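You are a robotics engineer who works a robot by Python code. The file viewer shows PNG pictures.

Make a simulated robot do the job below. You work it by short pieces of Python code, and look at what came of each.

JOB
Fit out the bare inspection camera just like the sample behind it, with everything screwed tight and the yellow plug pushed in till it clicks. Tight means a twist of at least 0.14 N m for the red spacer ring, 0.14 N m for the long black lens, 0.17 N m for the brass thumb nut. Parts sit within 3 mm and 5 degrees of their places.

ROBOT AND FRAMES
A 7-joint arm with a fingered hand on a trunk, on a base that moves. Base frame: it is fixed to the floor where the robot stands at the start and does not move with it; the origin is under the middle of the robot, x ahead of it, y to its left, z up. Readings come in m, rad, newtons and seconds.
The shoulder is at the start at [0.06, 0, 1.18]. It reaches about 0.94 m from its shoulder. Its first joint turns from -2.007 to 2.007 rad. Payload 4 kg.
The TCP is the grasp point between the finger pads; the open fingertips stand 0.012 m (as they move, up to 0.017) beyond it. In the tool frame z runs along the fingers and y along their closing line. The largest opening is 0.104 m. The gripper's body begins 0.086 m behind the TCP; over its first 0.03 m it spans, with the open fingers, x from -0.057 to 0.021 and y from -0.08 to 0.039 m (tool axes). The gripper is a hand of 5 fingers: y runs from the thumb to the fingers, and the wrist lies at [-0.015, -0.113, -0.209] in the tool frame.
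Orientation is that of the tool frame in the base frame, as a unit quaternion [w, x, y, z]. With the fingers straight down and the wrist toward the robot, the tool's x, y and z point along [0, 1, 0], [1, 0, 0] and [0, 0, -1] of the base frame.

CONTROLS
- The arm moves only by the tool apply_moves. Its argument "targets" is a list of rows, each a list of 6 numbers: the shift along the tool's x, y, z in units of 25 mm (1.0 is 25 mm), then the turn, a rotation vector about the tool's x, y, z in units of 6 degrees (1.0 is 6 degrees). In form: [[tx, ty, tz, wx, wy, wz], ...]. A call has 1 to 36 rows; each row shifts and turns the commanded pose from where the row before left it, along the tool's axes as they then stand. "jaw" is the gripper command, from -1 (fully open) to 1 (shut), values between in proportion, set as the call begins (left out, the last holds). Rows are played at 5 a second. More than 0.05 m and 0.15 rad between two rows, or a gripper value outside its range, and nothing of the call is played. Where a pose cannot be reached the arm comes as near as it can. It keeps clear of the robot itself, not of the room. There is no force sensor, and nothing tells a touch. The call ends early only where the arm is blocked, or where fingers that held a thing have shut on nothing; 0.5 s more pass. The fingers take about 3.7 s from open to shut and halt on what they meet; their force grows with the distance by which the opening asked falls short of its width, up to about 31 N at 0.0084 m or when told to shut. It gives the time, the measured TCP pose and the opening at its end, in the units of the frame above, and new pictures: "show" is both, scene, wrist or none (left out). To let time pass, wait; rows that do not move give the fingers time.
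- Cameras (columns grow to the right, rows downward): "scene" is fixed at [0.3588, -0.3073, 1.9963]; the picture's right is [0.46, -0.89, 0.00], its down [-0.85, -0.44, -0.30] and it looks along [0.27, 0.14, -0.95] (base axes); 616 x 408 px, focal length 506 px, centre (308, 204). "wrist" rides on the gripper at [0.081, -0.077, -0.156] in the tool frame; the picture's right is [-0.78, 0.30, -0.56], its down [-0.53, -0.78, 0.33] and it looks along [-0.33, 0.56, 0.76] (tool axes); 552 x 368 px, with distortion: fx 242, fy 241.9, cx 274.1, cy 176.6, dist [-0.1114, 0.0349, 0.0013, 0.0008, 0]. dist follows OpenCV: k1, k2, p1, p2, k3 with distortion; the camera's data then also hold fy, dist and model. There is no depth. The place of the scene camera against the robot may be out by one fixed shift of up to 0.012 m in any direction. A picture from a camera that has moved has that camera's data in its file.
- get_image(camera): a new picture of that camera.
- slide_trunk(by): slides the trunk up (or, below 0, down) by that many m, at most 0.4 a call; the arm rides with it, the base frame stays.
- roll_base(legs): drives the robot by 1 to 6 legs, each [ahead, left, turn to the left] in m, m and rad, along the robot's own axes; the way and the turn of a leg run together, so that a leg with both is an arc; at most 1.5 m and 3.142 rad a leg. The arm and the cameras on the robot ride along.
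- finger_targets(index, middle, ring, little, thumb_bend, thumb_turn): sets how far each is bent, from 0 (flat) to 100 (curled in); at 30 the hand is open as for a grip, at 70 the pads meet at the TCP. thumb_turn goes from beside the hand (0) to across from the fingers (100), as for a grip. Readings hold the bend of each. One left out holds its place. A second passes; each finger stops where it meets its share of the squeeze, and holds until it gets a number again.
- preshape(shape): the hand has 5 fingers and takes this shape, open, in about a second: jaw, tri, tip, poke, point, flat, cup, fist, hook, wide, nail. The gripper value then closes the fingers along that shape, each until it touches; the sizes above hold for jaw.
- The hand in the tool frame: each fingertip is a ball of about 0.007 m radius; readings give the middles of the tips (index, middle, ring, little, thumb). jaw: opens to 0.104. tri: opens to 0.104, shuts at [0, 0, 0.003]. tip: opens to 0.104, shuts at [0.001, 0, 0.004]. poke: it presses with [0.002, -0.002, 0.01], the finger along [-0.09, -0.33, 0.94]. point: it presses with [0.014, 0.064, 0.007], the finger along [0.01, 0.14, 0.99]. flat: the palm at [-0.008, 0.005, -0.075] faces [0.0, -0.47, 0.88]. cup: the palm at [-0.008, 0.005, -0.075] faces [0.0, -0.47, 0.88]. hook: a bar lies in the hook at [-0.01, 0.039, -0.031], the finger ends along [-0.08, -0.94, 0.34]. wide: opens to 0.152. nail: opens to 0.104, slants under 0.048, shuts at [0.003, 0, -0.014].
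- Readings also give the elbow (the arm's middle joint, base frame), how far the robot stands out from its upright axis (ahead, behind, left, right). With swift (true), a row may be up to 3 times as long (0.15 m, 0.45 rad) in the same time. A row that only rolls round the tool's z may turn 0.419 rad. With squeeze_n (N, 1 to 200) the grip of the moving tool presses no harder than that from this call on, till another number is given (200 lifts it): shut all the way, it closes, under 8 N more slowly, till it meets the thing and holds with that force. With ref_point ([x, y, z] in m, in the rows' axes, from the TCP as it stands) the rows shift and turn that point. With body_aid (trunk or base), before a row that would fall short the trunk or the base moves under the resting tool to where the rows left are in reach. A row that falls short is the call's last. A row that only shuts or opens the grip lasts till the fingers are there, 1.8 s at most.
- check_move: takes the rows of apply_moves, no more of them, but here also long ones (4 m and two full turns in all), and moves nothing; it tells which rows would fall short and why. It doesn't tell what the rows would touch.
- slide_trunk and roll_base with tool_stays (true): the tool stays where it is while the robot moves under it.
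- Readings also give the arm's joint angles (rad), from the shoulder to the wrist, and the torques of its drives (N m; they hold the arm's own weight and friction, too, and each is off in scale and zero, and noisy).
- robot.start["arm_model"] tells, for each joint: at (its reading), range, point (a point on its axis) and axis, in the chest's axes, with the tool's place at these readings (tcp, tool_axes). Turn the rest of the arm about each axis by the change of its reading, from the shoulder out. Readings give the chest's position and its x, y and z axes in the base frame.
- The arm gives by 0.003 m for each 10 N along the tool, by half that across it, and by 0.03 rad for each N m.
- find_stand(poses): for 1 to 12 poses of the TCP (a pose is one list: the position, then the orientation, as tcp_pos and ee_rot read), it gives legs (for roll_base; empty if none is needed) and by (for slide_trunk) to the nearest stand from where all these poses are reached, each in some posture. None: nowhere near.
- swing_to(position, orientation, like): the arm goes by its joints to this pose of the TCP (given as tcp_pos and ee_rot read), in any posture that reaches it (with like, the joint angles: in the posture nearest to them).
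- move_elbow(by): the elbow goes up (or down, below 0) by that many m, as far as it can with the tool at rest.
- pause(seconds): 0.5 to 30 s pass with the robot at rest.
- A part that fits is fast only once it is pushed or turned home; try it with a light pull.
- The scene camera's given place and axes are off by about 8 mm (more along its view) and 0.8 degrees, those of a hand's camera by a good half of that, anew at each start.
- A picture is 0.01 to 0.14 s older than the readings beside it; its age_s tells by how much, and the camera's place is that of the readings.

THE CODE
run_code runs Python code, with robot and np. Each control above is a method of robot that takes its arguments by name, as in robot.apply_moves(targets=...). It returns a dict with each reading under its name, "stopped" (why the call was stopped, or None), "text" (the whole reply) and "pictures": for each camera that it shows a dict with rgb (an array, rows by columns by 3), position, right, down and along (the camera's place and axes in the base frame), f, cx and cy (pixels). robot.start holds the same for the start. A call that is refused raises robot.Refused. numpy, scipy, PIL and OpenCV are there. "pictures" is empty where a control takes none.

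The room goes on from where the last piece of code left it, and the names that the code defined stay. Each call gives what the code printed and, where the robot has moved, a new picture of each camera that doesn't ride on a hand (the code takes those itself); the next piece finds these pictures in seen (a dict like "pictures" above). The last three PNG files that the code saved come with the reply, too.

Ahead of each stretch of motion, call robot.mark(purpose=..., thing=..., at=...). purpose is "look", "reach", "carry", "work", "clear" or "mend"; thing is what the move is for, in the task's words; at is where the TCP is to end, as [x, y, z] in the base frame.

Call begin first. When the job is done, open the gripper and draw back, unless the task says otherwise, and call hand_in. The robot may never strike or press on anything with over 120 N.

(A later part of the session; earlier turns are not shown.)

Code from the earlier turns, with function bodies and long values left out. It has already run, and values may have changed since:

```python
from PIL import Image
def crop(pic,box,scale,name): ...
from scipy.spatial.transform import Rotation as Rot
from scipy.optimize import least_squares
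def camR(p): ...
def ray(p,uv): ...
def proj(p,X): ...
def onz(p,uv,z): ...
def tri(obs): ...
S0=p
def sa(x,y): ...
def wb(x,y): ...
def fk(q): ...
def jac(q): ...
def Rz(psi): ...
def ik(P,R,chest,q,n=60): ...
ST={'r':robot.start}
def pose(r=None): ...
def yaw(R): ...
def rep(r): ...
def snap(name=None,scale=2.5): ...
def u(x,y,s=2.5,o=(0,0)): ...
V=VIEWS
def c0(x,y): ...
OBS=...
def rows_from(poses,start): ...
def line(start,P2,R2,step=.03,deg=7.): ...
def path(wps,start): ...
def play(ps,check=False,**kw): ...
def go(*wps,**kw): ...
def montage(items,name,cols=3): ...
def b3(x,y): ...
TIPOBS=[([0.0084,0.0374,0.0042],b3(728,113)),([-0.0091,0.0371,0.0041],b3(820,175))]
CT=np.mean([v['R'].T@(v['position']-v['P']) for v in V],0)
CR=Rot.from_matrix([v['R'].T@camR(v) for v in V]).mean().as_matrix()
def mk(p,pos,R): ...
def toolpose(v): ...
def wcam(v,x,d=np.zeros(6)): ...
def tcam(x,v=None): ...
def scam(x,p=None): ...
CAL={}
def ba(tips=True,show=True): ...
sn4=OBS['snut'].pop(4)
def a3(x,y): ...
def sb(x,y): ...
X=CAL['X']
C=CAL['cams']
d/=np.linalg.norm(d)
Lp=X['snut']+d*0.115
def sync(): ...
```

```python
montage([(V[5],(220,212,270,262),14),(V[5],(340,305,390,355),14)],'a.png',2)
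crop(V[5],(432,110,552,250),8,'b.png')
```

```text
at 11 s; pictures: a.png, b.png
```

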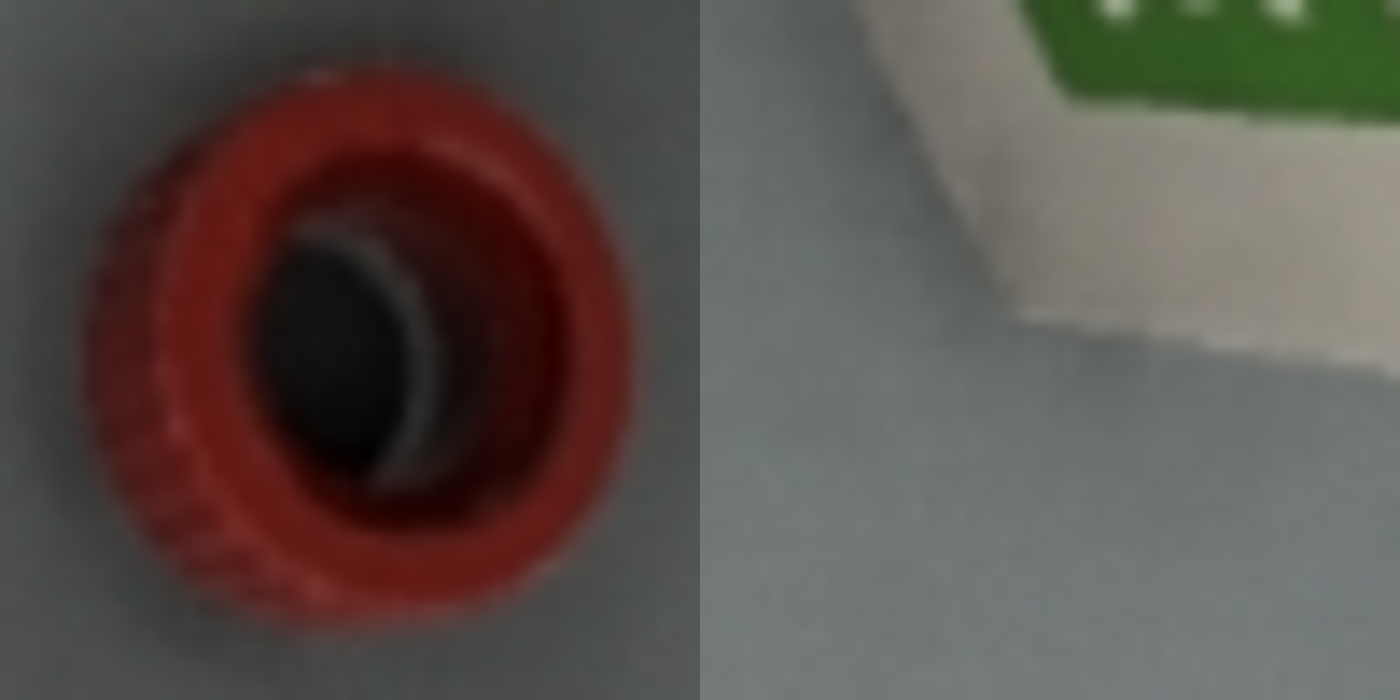

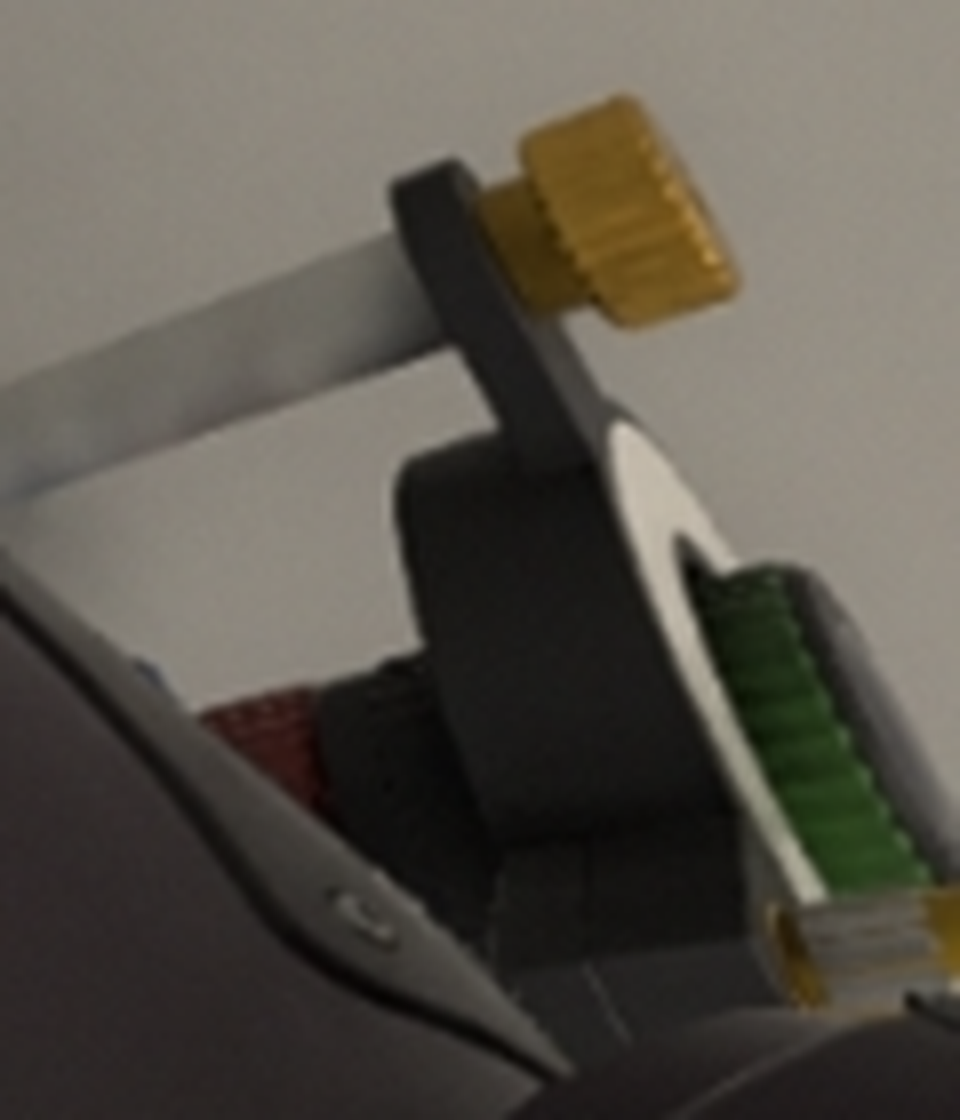

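```python
from PIL import ImageDraw
OBS['red'][5]=u(405,341,14,(220,212));OBS['pedFR'][5]=u(312,320,14,(340,305));OBS['tabBL'][5]=u(811,287)
OBS['snutL']={4:sn4,5:u(690,190,8,(432,110))}
ba()
def circ(c,r,ax=(0,0,1),n=48):
    ax=np.array(ax,float);ax/=np.linalg.norm(ax);a=np.cross(ax,[1,0,0] if abs(ax[0])<.9 else [0,1,0]);a/=np.linalg.norm(a);b=np.cross(ax,a)
    t=np.linspace(0,2*np.pi,n+1);return np.array(c)+r*(np.outer(np.cos(t),a)+np.outer(np.sin(t),b))
def ov(cam,curves,center=None,half=28,s=12,gain=1.4):
    if center is None: center=np.mean([np.atleast_2d(c).mean(0) for c in curves],0)
    c=(proj(cam,center)[0] if len(center)==3 else np.array(center)).round().astype(int);o=c-half
    im=Image.fromarray((255*(cam['rgb']/255.)**(1/gain)).astype(np.uint8)).crop((o[0],o[1],o[0]+2*half,o[1]+2*half)).resize((2*half*s,2*half*s),Image.BICUBIC);d=ImageDraw.Draw(im)
    for i,cv in enumerate(curves):
        q=(proj(cam,cv)-o+.5)*s-.5;col=['cyan','yellow','magenta','lime','white','orange'][i%6]
        for a in q: d.ellipse((a[0]-1,a[1]-1,a[0]+1,a[1]+1),fill=col)
    d.text((3,3),'o=%s s=%d'%(o,s),fill='white');return im
def tile(ims,name,cols=2):
    w=max(i.width for i in ims);h=max(i.height for i in ims);rows=(len(ims)+cols-1)//cols
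    M=Image.new('RGB',(w*min(cols,len(ims)),h*rows))
    for k,i in enumerate(ims): M.paste(i,((k%cols)*w,(k//cols)*h))
    M.save(name)
Z=np.array([0,0,1.])
X=CAL['X'];C=CAL['cams'];c=X['red']
cv=[circ(c,.015),circ(c,.0103),circ(c-Z*.010,.015),circ(c-Z*.016,.008)]
m=X['mount'];cm=[circ(m,.0155),circ(m,.0115)]
tile([ov(C[5],cv),ov(C[3],cv),ov(C[3],cm),ov(C[2],cm)],'a.png')
```

```text
wrist [0.0029 0.0012 0.0008 0.0009 0.0116 0.    ] sd [0.0012 0.0014 0.0019 0.0027 0.002  0.0018] 
scene [-0.0067  0.0083 -0.0068 -0.0112  0.0115 -0.002 ] cost 48.47026827141211 236
tips [[-0.0723 -0.1577]
 [-0.25   -0.0307]]
hFL [0.6589 0.2165 0.8601] [2.  0.8 2.9] {0: 0.1, 1: 0.2, 2: 0.1, 'S': 0.3, 3: 0.3, 4: 0.2}
hFR [0.6798 0.0904 0.8613] [2.1 1.  3. ] {0: 0.3, 1: 0.6, 2: 0.1, 'S': 0.2, 3: 0.1}
hBR [0.7579 0.1035 0.8594] [2.4 1.1 3. ] {0: 0.2, 1: 1.1, 2: 0.3, 'S': 0.3, 3: 0.2}
hBL [0.7357 0.2301 0.8595] [2.3 0.8 2.9] {0: 0.2, 1: 0.3, 2: 0.3, 'S': 0.1, 3: 0.3, 4: 0.3}
mount [0.7071 0.16   0.9181] [2.1 0.9 2.7] {0: 0.1, 1: 0.1, 2: 0.3, 'S': 0.2, 3: 0.2}
postL [0.6978 0.2161 0.9756] [2.1 0.9 2.7] {0: 0.2, 1: 0.5, 'S': 0.1, 3: 0.5}
postR [0.7169 0.1033 0.9763] [2.3 1.1 2.7] {0: 0.2, 1: 0.4, 2: 0.2, 'S': 0.5}
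lens [0.6548 0.0016 0.8991] [2.  1.2 2.8] {0: 0.5, 1: 0.6, 2: 0.1, 'S': 0.2, 3: 0.2}
ring [ 0.6727 -0.1312  0.8649] [2.2 1.6 3.1] {0: 0.2, 1: 0.3, 2: 0.1, 'S': 0.2}
sock [ 0.6773 -0.0796  0.8669] [2.3 1.4 3.2] {0: 0.1, 1: 0.2, 2: 0.2, 'S': 0.0}
earF [ 0.6139 -0.1258  0.8684] [2.  1.5 3.1] {0: 0.4, 1: 0.1, 2: 0.2, 'S': 0.7}
earB [ 0.7327 -0.1369  0.8629] [2.6 1.6 3.5] {0: 0.1, 1: 0.5, 'S': 0.5}
lens2 [0.9207 0.1847 0.8833] [2.9 1.1 2.9] {0: 0.2, 1: 0.2, 'S': 0.4, 4: 0.3}
boardL [0.804  0.1008 0.8539] [2.6 1.1 3. ] {0: 0.3, 1: 0.4, 2: 0.4, 'S': 0.4, 3: 0.3}
pedFR [0.823  0.247  0.8521] [2.4 1.  2.7] {0: 0.5, 1: 0.9, 2: 0.5, 'S': 1.0, 3: 0.1, 5: 0.5}
red [0.7084 0.4006 0.8671] [2.2 0.8 3. ] {3: 0.4, 4: 0.3, 'S': 0.7, 5: 0.2}
nut [0.5467 0.3413 0.8651] [1.6 0.7 3.2] {3: 0.1, 4: 0.1, 'S': 0.2}
snut [0.8793 0.2881 1.0522] [2.8 1.1 2.4] {3: 0.0, 'S': 0.0}
tabBL [0.9183 0.5374 0.8493] [3.3 1.6 3.2] {3: 0.7, 4: 0.4, 'S': 0.3, 5: 0.5}
shFL [0.8194 0.4007 0.9302] [3.1 1.9 3.5] {3: 0.2, 'S': 0.3}
shFR [0.841  0.2748 0.9299] [2.8 1.1 3. ] {3: 0.1, 'S': 0.2, 1: 0.2}
shBR [0.9169 0.2871 0.9305] [3.1 1.3 3. ] {3: 0.0, 'S': 0.0}
snutL [0.858  0.4027 1.0524] [2.6 0.9 2.1] {4: 0.1, 5: 0.1}
at 11 s; pictures: a.png
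```

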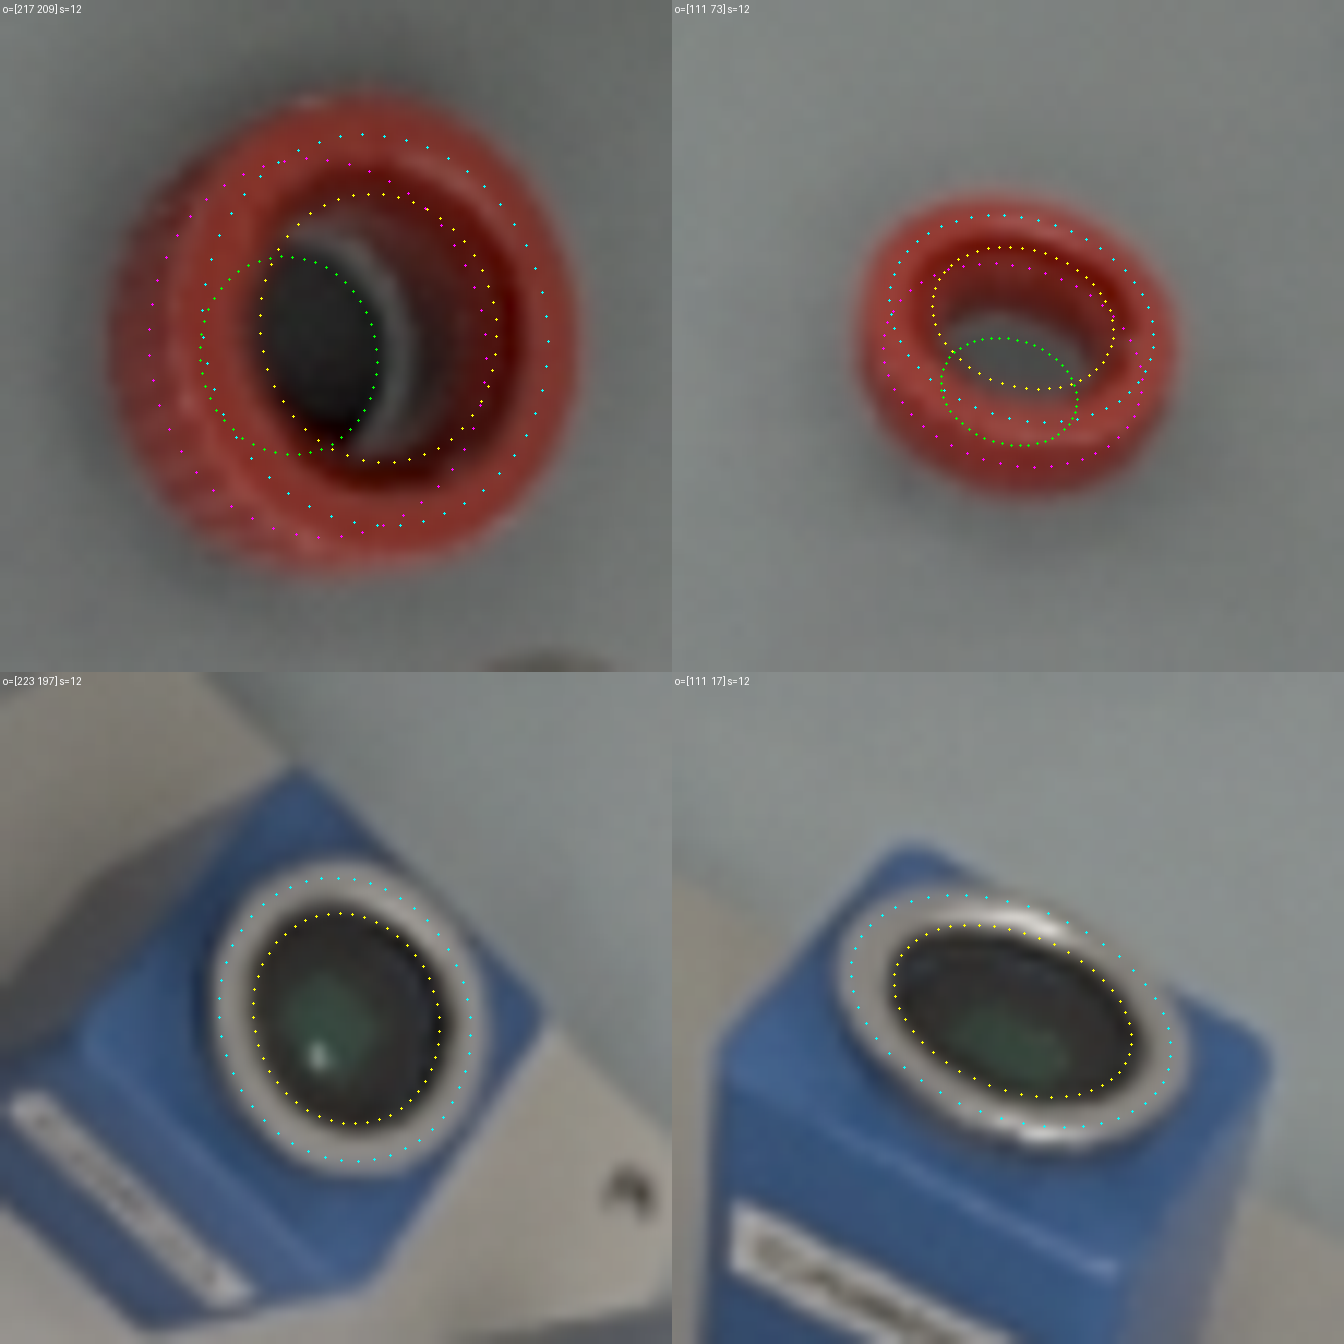

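```python
robot.mark(purpose='reach',thing='red spacer ring',at=[.7084,.4006,.865])
sync()
go(([.7084,.4006,.865],45,.017))
snap()
def hold(n=1,**kw): return play([ST['cmd']]*n,**kw)
r=hold(1,jaw=1,squeeze_n=15);print(r['fingertips'])
snap('a.png')
def wc(v): return wcam(v,CAL['x'])
c=X['red'];cv=[circ(c,.0178),circ(c,.0127),circ(c-Z*.011,.0178)]
tile([ov(wc(V[-2]),cv,half=70,s=5),ov(wc(V[-1]),cv,half=70,s=5)],'b.png')
```

```text
t 12.2 stop None P [0.708  0.4014 0.8648] psi 44.8 z [-0.005  0.004 -1.   ] gap 0.0625 bend [46.0, 46.0, 95.0, 96.0, 46.0, 100.0] 
   q [-0.356, 0.899, 0.171, 1.302, 0.255, 0.346, -0.571] tau [-0.49, -21.08, 0.21, -7.38, 0.11, -0.67, 0.18] elb [0.398, 0.158, 1.2792]
   rows 3 err mm [-0.4  0.8 -0.2] deg [ 0.24  0.27 -0.18]
view 6
t 14.4 stop None P [0.708  0.4014 0.8649] psi 44.8 z [-0.005  0.004 -1.   ] gap 0.0263 bend [60.0, 61.0, 99.0, 100.0, 58.0, 100.0] 
   q [-0.356, 0.899, 0.171, 1.302, 0.255, 0.347, -0.571] tau [-0.25, -20.88, 0.79, -7.52, 0.22, -0.75, 0.14] elb [0.398, 0.158, 1.2792]
   rows 1 err mm [-0.4  0.8 -0.1] deg [ 0.24  0.27 -0.18]
[[0.0084, 0.0191, 0.0042], [-0.0095, 0.0192, 0.0038], [-0.0249, -0.0079, -0.0606], [-0.0365, -0.0085, -0.0669], [0.0, -0.024, 0.003]]
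view 7
at 14 s; pictures: scene, a.png, b.png
```

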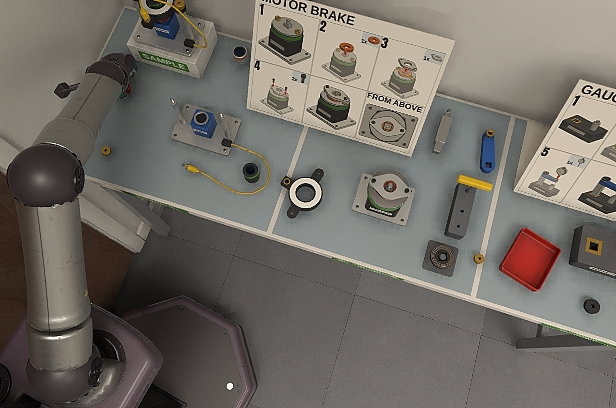

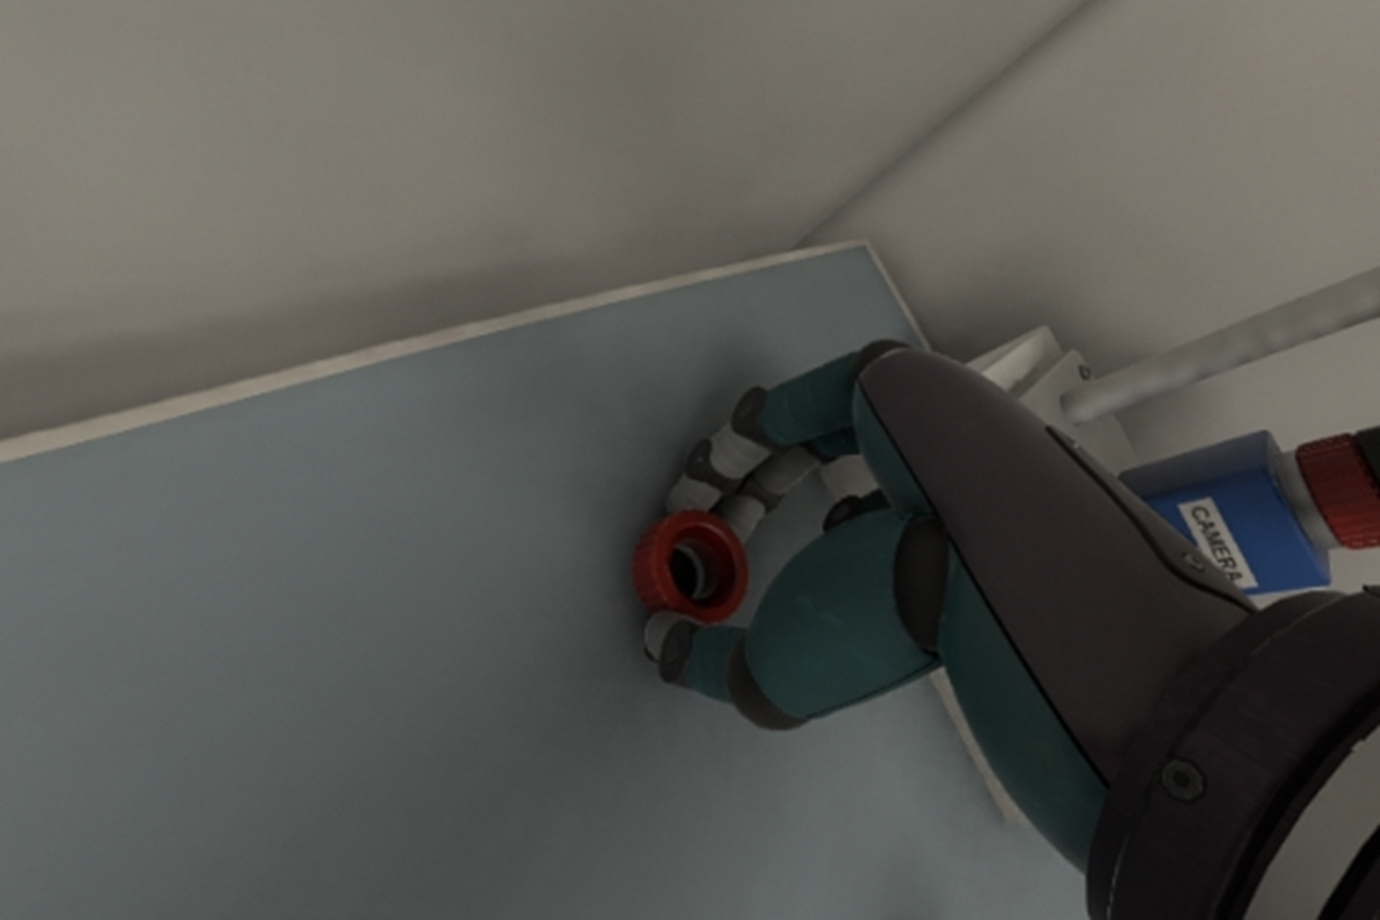

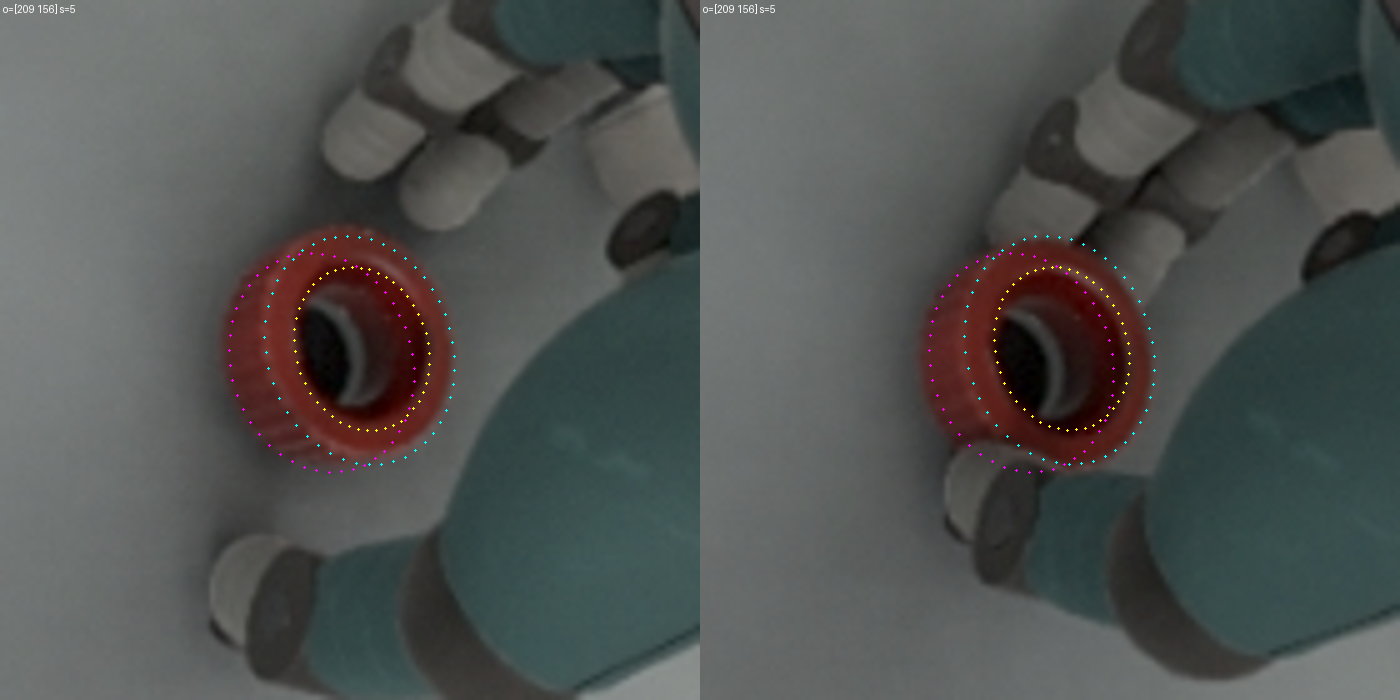

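```python
def onplane(p,uv,ax,val):
    o,d=ray(p,uv);return o+d*(val-o[ax])/d[ax]
tc=tcam(CAL['x'])
for n,uv,x in [('PIP',(749,411),.016),('DIP',(697,460),.015),('MCP',(872,365),.012),('PIPout',(748,388),.008),('thIP',(677,653),.009),('thIPout',(672,684),.002),('thMCPout',(772,729),.002),('PIP open',(762,389),.016),('PIPout open',(762,363),.008),('thIPout open',(660,731),.002),('thMCPout open',(775,752),.002)]:
    print(n,onplane(tc,u(*uv),0,x))
from scipy.ndimage import map_coordinates,gaussian_filter
from scipy.spatial import ConvexHull
def edges_radial(img,c,rmin,rmax,angs,sign=-1):
    out=[];rs=np.arange(rmin,rmax,.1)
    for a in np.radians(angs):
        xs=c[0]+rs*np.cos(a);ys=c[1]+rs*np.sin(a)
        pr=map_coordinates(img,[ys,xs],order=3,mode='nearest');g=sign*np.gradient(gaussian_filter(pr,5));i=np.argmax(g);out.append((xs[i],ys[i]))
    return np.array(out)
def sdist(poly,pts):
    h=ConvexHull(poly);return (pts@h.equations[:,:2].T+h.equations[:,2]).max(1)
def redness(v):
    a=v['rgb'].astype(float);return a[...,0]-(a[...,1]+a[...,2])/2
def cylsil(cam,c,r,h,ax=Z): return np.vstack([proj(cam,circ(c,r,ax)),proj(cam,circ(np.array(c)-np.array(ax)*h,r,ax))])
E={}
for k in (3,4,5,6):
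    cam=wc(V[k]);s_=cylsil(cam,X['red'],.0178,.011);cc=s_.mean(0);rr=np.linalg.norm(s_-cc,axis=1).max()
    E[k]=edges_radial(redness(V[k]),cc,rr*.75,rr*1.3,np.arange(0,360,10))
def f(x): return np.concatenate([sdist(cylsil(wc(V[k]),x[:3],x[3],x[4]),E[k]) for k in E])
s=least_squares(f,np.r_[X['red'],.0178,.011],x_scale=.001);print(s.x,np.std(s.fun))
for k in E:
    s2=least_squares(lambda x:sdist(cylsil(wc(V[k]),np.r_[x[:2],s.x[2]],x[2],s.x[4]),E[k]),np.r_[s.x[:2],s.x[3]],x_scale=.001)
    print(k,s2.x,np.std(s2.fun));OBS['red'][k]=tuple(proj(wc(V[k]),np.r_[s2.x[:2],s.x[2]])[0])
OBS['tabBL'][6]=u(868,240)
ba(show=False);X=CAL['X'];print(X['red'],X['mount'],X['tabBL'],X['pedFR'])
```

```text
PIP [ 0.016   0.0364 -0.0309]
DIP [ 0.015   0.0286 -0.0058]
MCP [ 0.012   0.0317 -0.0756]
PIPout [ 0.008   0.0634 -0.0105]
thIP [ 0.009  -0.0348 -0.0209]
thIPout [ 0.002  -0.0398 -0.0109]
thMCPout [ 0.002  -0.0504 -0.0549]
PIP open [ 0.016   0.0434 -0.0345]
PIPout open [ 0.008   0.0734 -0.0147]
thIPout open [ 0.002  -0.0522 -0.0123]
thMCPout open [ 0.002  -0.0548 -0.0573]
[0.7095 0.4014 0.8658 0.0178 0.0127] 0.6100822970432475
3 [0.7091 0.4009 0.0177] 0.15457005597615017
4 [0.7089 0.4021 0.0176] 0.21652558216979012
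5 [0.7097 0.4005 0.0178] 0.4411736171702511
6 [0.7096 0.4021 0.018 ] 0.17830293207934142
wrist [ 0.0029  0.0009  0.0008 -0.0001  0.0114 -0.0005] sd [0.0011 0.0013 0.0018 0.0025 0.0019 0.0018] 
scene [-0.0076  0.0076 -0.0069 -0.0107  0.0105 -0.0016] cost 50.63951627347429 246
tips [[-0.0793 -0.1499]
 [-0.2685 -0.0206]]
[0.7091 0.4014 0.8664] [0.7073 0.1601 0.9181] [0.9184 0.5379 0.8498] [0.8233 0.2473 0.8521]
at 14 s; pictures: none, as the robot has not moved
```

```python
M=X['mount'].copy()
def tcp_for(pt,R,off): 
    R=Rz(R) if np.isscalar(R) else R
    return np.array(pt)-R@np.array(off)
offR=np.array([-.0007,-.0015,0])
T=tcp_for([M[0],M[1],.975],70,offR)
robot.mark(purpose='carry',thing='red spacer ring',at=[float(T[0]),float(T[1]),.933])
sync()
go(([.707,.398,.91],45,.023),([.70,.35,.985],50,.035),([.703,.28,1.02],58,.035),([.707,.19,1.02],67,.035),([T[0],T[1],1.005],70,.02),(T,70,.015))
snap('a.png')
```

```text
t 17.9 stop None P [0.7064 0.1592 0.9755] psi 69.7 z [ 0.002 -0.002 -1.   ] gap 0.0257 bend [60.0, 61.0, 100.0, 100.0, 58.0, 100.0] 
   q [0.271, 0.717, 0.403, 1.312, 0.421, 0.946, -1.426] tau [-0.5, -17.44, 1.68, -8.1, 0.66, 0.0, 0.17] elb [0.36, -0.0023, 1.3231]
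   rows 15 err mm [-0.7 -2.6  0.5] deg [-0.13 -0.09 -0.28]
view 8
at 18 s; pictures: scene, a.png
```

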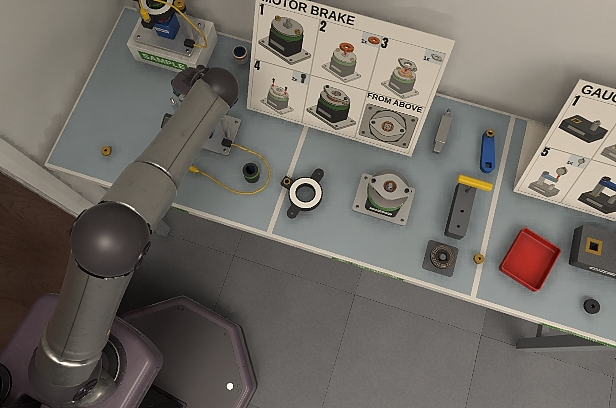

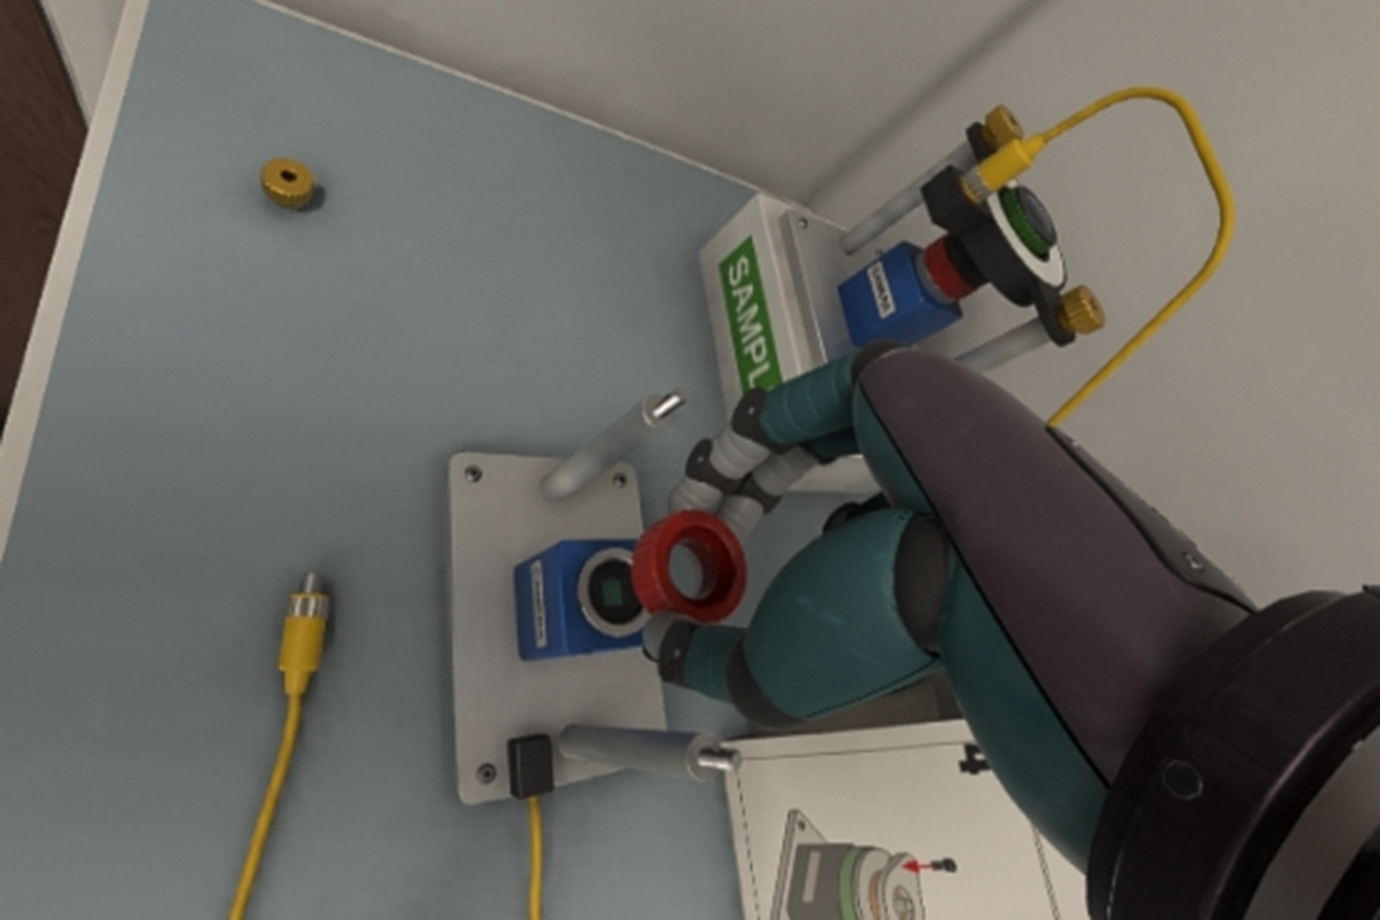

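```python
def patches(k,names,half=14,s=12,name='a.png',cols=4):
    cam=wc(V[k]);ims=[];X=CAL['X']
    for n in names:
        cv=[X[n]]
        if n=='mount': cv+=[circ(X[n],.0127),circ(X[n],.0172)]
        if n.startswith('h'): cv+=[circ(X[n],.0038,n=16)]
        if n.startswith('post'): cv+=[circ(X[n],.003,n=16),circ(X[n]-Z*.012,.0065,n=24)]
        im=ov(cam,cv,X[n],half,s);ImageDraw.Draw(im).text((3,15),n+str(proj(cam,X[n])[0].round(1)),fill='yellow');ims.append(im)
    tile(ims,name,cols)
patches(8,['hFL','hFR','hBL','mount','postL','postR','nut','snut','snutL'],half=20,s=11,cols=3)
```

```text
at 18 s; pictures: a.png
```

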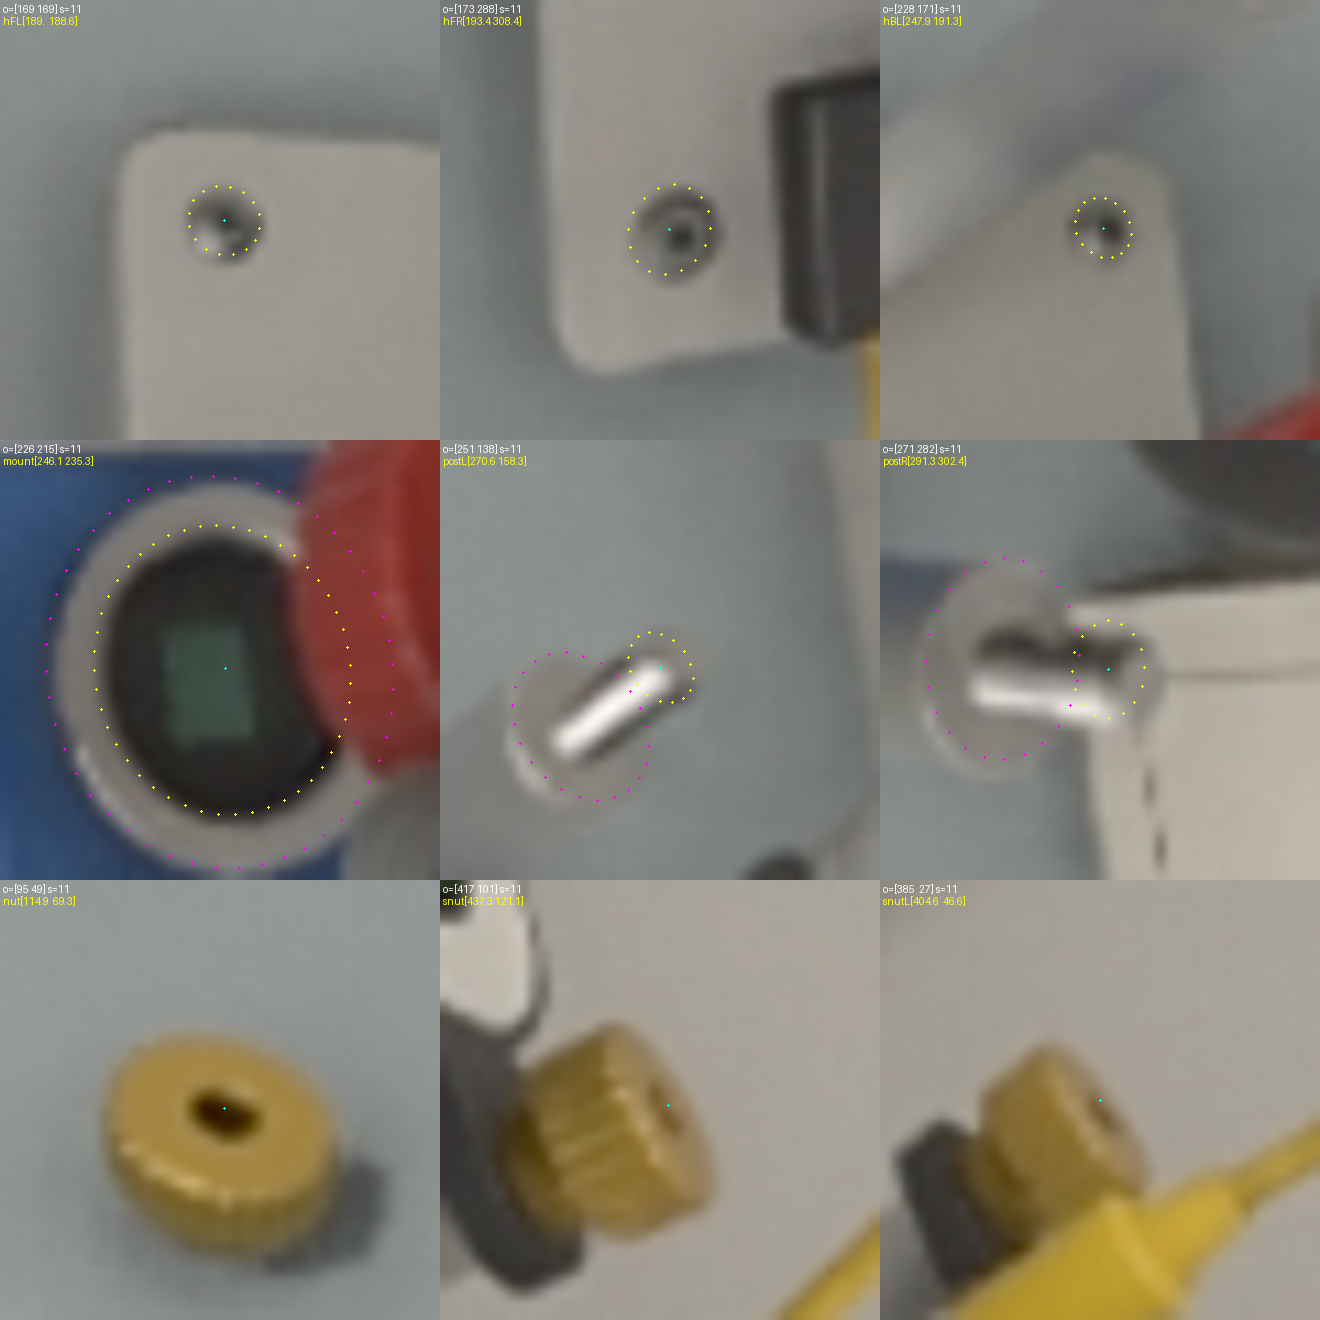

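```python
def addobs(k,d,s=11):
    cam=wc(V[k])
    for n,dd in d.items(): OBS[n][k]=tuple(proj(cam,CAL['X'][n])[0]+np.array(dd)/s)
addobs(8,{'hFL':(1,5),'hFR':(8,5),'hBL':(0,3),'mount':(9,11),'postL':(2,8),'postR':(10,14),'nut':(0,6),'snut':(-5,7),'snutL':(0,10)})
ba(show=False);X=CAL['X']
for n in ['mount','postL','postR','red','nut','hFL','hFR','hBL','hBR']: print(n,X[n])
print('mid posts',(X['postL']+X['postR'])/2,'mid holes',np.mean([X[n] for n in ['hFL','hFR','hBL','hBR']],0))
tc=tcam(CAL['x'],V[8])
def fit_inhand_red(v):
    tc=tcam(CAL['x'],v)
    s_=cylsil(tc,[-.0007,-.0015,-.001],.0178,.0127,-Z);cc=s_.mean(0);rr=np.linalg.norm(s_-cc,axis=1).max()
    e=edges_radial(redness(v),cc,rr*.8,rr*1.2,np.r_[np.arange(140,430,6)])
    s=least_squares(lambda x:sdist(cylsil(tc,[-.0007,x[0],x[1]],x[2],x[3],[0,x[4],-1]),e),[-.0015,-.001,.0178,.0127,0],x_scale=[.001]*4+[.02],loss='soft_l1',f_scale=.3)
    print('inhand y,ztop,r,h,tilty',s.x,np.std(s.fun));return s.x
for k in (7,8): x=fit_inhand_red(V[k])
c=np.array([-.0007,x[0],x[1]])
ov(tc,[circ(c,x[2]),circ(c,.0127),circ(c+Z*x[3],x[2]),circ(c+Z*.016,.0105)],half=36,s=12).save('a.png')
print(ST['r']['fingertips'])
```

```text
wrist [ 0.0027  0.0013  0.0015 -0.001   0.011  -0.0008] sd [0.0007 0.0006 0.0011 0.0017 0.0016 0.0015] 
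scene [-0.0073  0.0068 -0.0068 -0.0106  0.0101 -0.0009] cost 53.88714325532902 270
tips [[-0.0514  0.039 ]
 [-0.1925  0.2087]]
mount [0.7084 0.1601 0.9172]
postL [0.6986 0.2164 0.9748]
postR [0.7177 0.1032 0.9762]
red [0.7098 0.4016 0.8655]
nut [0.5474 0.3415 0.8641]
hFL [0.6598 0.2168 0.8592]
hFR [0.6813 0.0905 0.86  ]
hBL [0.7367 0.2304 0.8588]
hBR [0.7592 0.1037 0.8585]
mid posts [0.7082 0.1598 0.9755] mid holes [0.7093 0.1603 0.8591]
inhand y,ztop,r,h,tilty [-0.0004 -0.0018  0.0179  0.0126  0.0075] 0.16128799882351402
inhand y,ztop,r,h,tilty [-0.0004 -0.001   0.018   0.0126  0.0004] 0.12701018761082916
[[0.0084, 0.0191, 0.0042], [-0.0082, 0.0183, 0.0038], [-0.0245, -0.0039, -0.066], [-0.0375, -0.0056, -0.0698], [0.0021, -0.0247, 0.003]]
at 18 s; pictures: a.png
```

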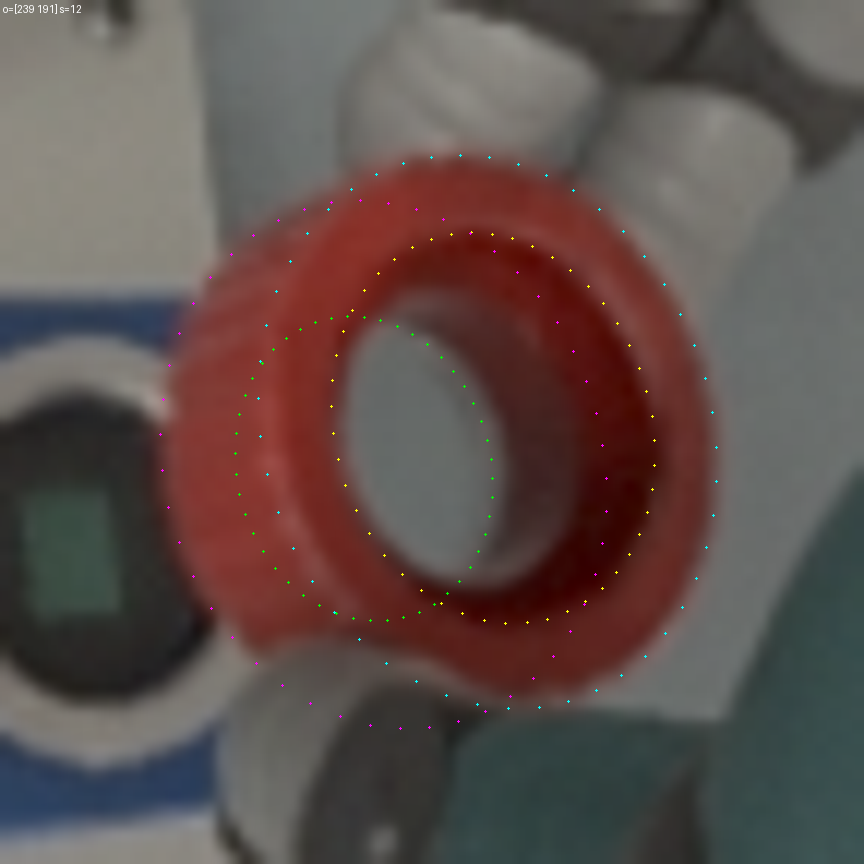

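```python
M=np.array([.7085,.1601,.9173]);offR=np.array([.0002,-.0013,0])
sync()
go((tcp_for([M[0],M[1],.938],70,offR),70,.012))
snap()
def showM(v,name='a.png'):
    cam=wc(v);P,R=v['TP'];ov(cam,[circ(M,.0172),circ(M+Z*(P[2]+.002-M[2]),.0127),circ(X['postL'],.003),circ(X['postR'],.003)],M+Z*.02,half=120,s=5).save(name)
showM(V[-1])
```

```text
t 19.4 stop None P [0.7097 0.1637 0.9378] psi 70.4 z [-0.001 -0.004 -1.   ] gap 0.0257 bend [60.0, 61.0, 100.0, 100.0, 58.0, 100.0] 
   q [0.267, 0.784, 0.408, 1.325, 0.415, 0.885, -1.466] tau [0.06, -19.18, 2.26, -7.31, 0.77, -0.03, 0.09] elb [0.3783, -0.0061, 1.308]
   rows 4 err mm [ 0.6  2.4 -0.2] deg [-0.23  0.04  0.42]
view 9
at 19 s; pictures: scene, a.png
```

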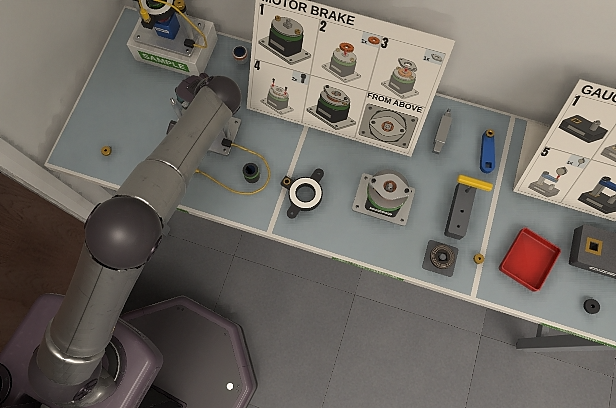

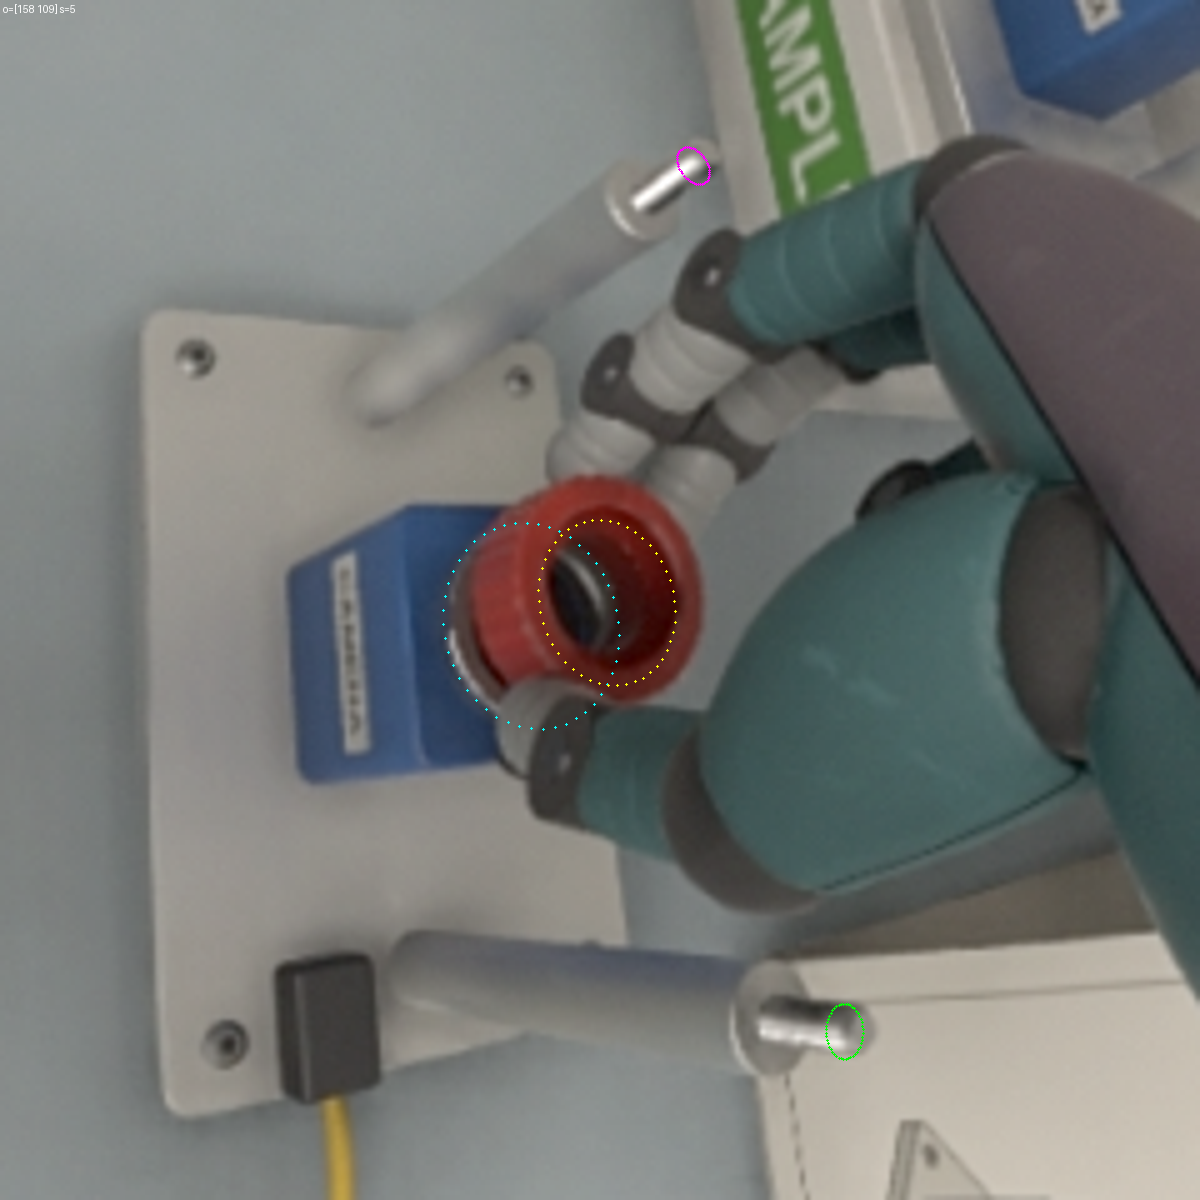

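```python
def blend(g=.5,gr=.5,v=None,gz=None):
    P,R=(v['TP'] if v is not None else pose());Pc,Rc=ST['cmd']
    G=np.array([g,g,g if gz is None else gz])
    ST['cmd']=(Pc+G*(P-Pc),Rot.from_rotvec(gr*Rot.from_matrix(R@Rc.T).as_rotvec()).as_matrix()@Rc)
print(V[9]['TP'][0],V[9]['P'])
blend(.8,.7,V[9])
T=tcp_for([M[0],M[1],.936],70,offR)
go((T,70),(T-Z*.005,70,.0017))
snap();showM(V[-1]);print(ST['r']['fingertips'],V[-1]['TP'][0]);fit_inhand_red(V[-1])
```

```text
[0.7092 0.1634 0.9374] [0.7097 0.1637 0.9378]
t 20.4 stop None P [0.7099 0.1611 0.9307] psi 70.0 z [-0.007  0.005 -1.   ] gap 0.0258 bend [61.0, 61.0, 100.0, 100.0, 58.0, 100.0] 
   q [0.274, 0.796, 0.412, 1.326, 0.421, 0.876, -1.47] tau [0.1, -18.76, 2.24, -7.7, 0.83, -0.58, 0.06] elb [0.3806, -0.0087, 1.3035]
   rows 4 err mm [ 0.8 -0.2 -0.3] deg [ 0.31  0.41 -0.04]
view 10
[[0.0084, 0.0191, 0.0042], [-0.0082, 0.0183, 0.0038], [-0.0245, -0.0039, -0.066], [-0.0375, -0.0056, -0.0698], [0.0016, -0.0243, 0.0031]] [0.7095 0.1618 0.931 ]
inhand y,ztop,r,h,tilty [-0.0004 -0.0002  0.018   0.013  -0.0225] 0.13564917610559912
at 20 s; pictures: scene, a.png
```

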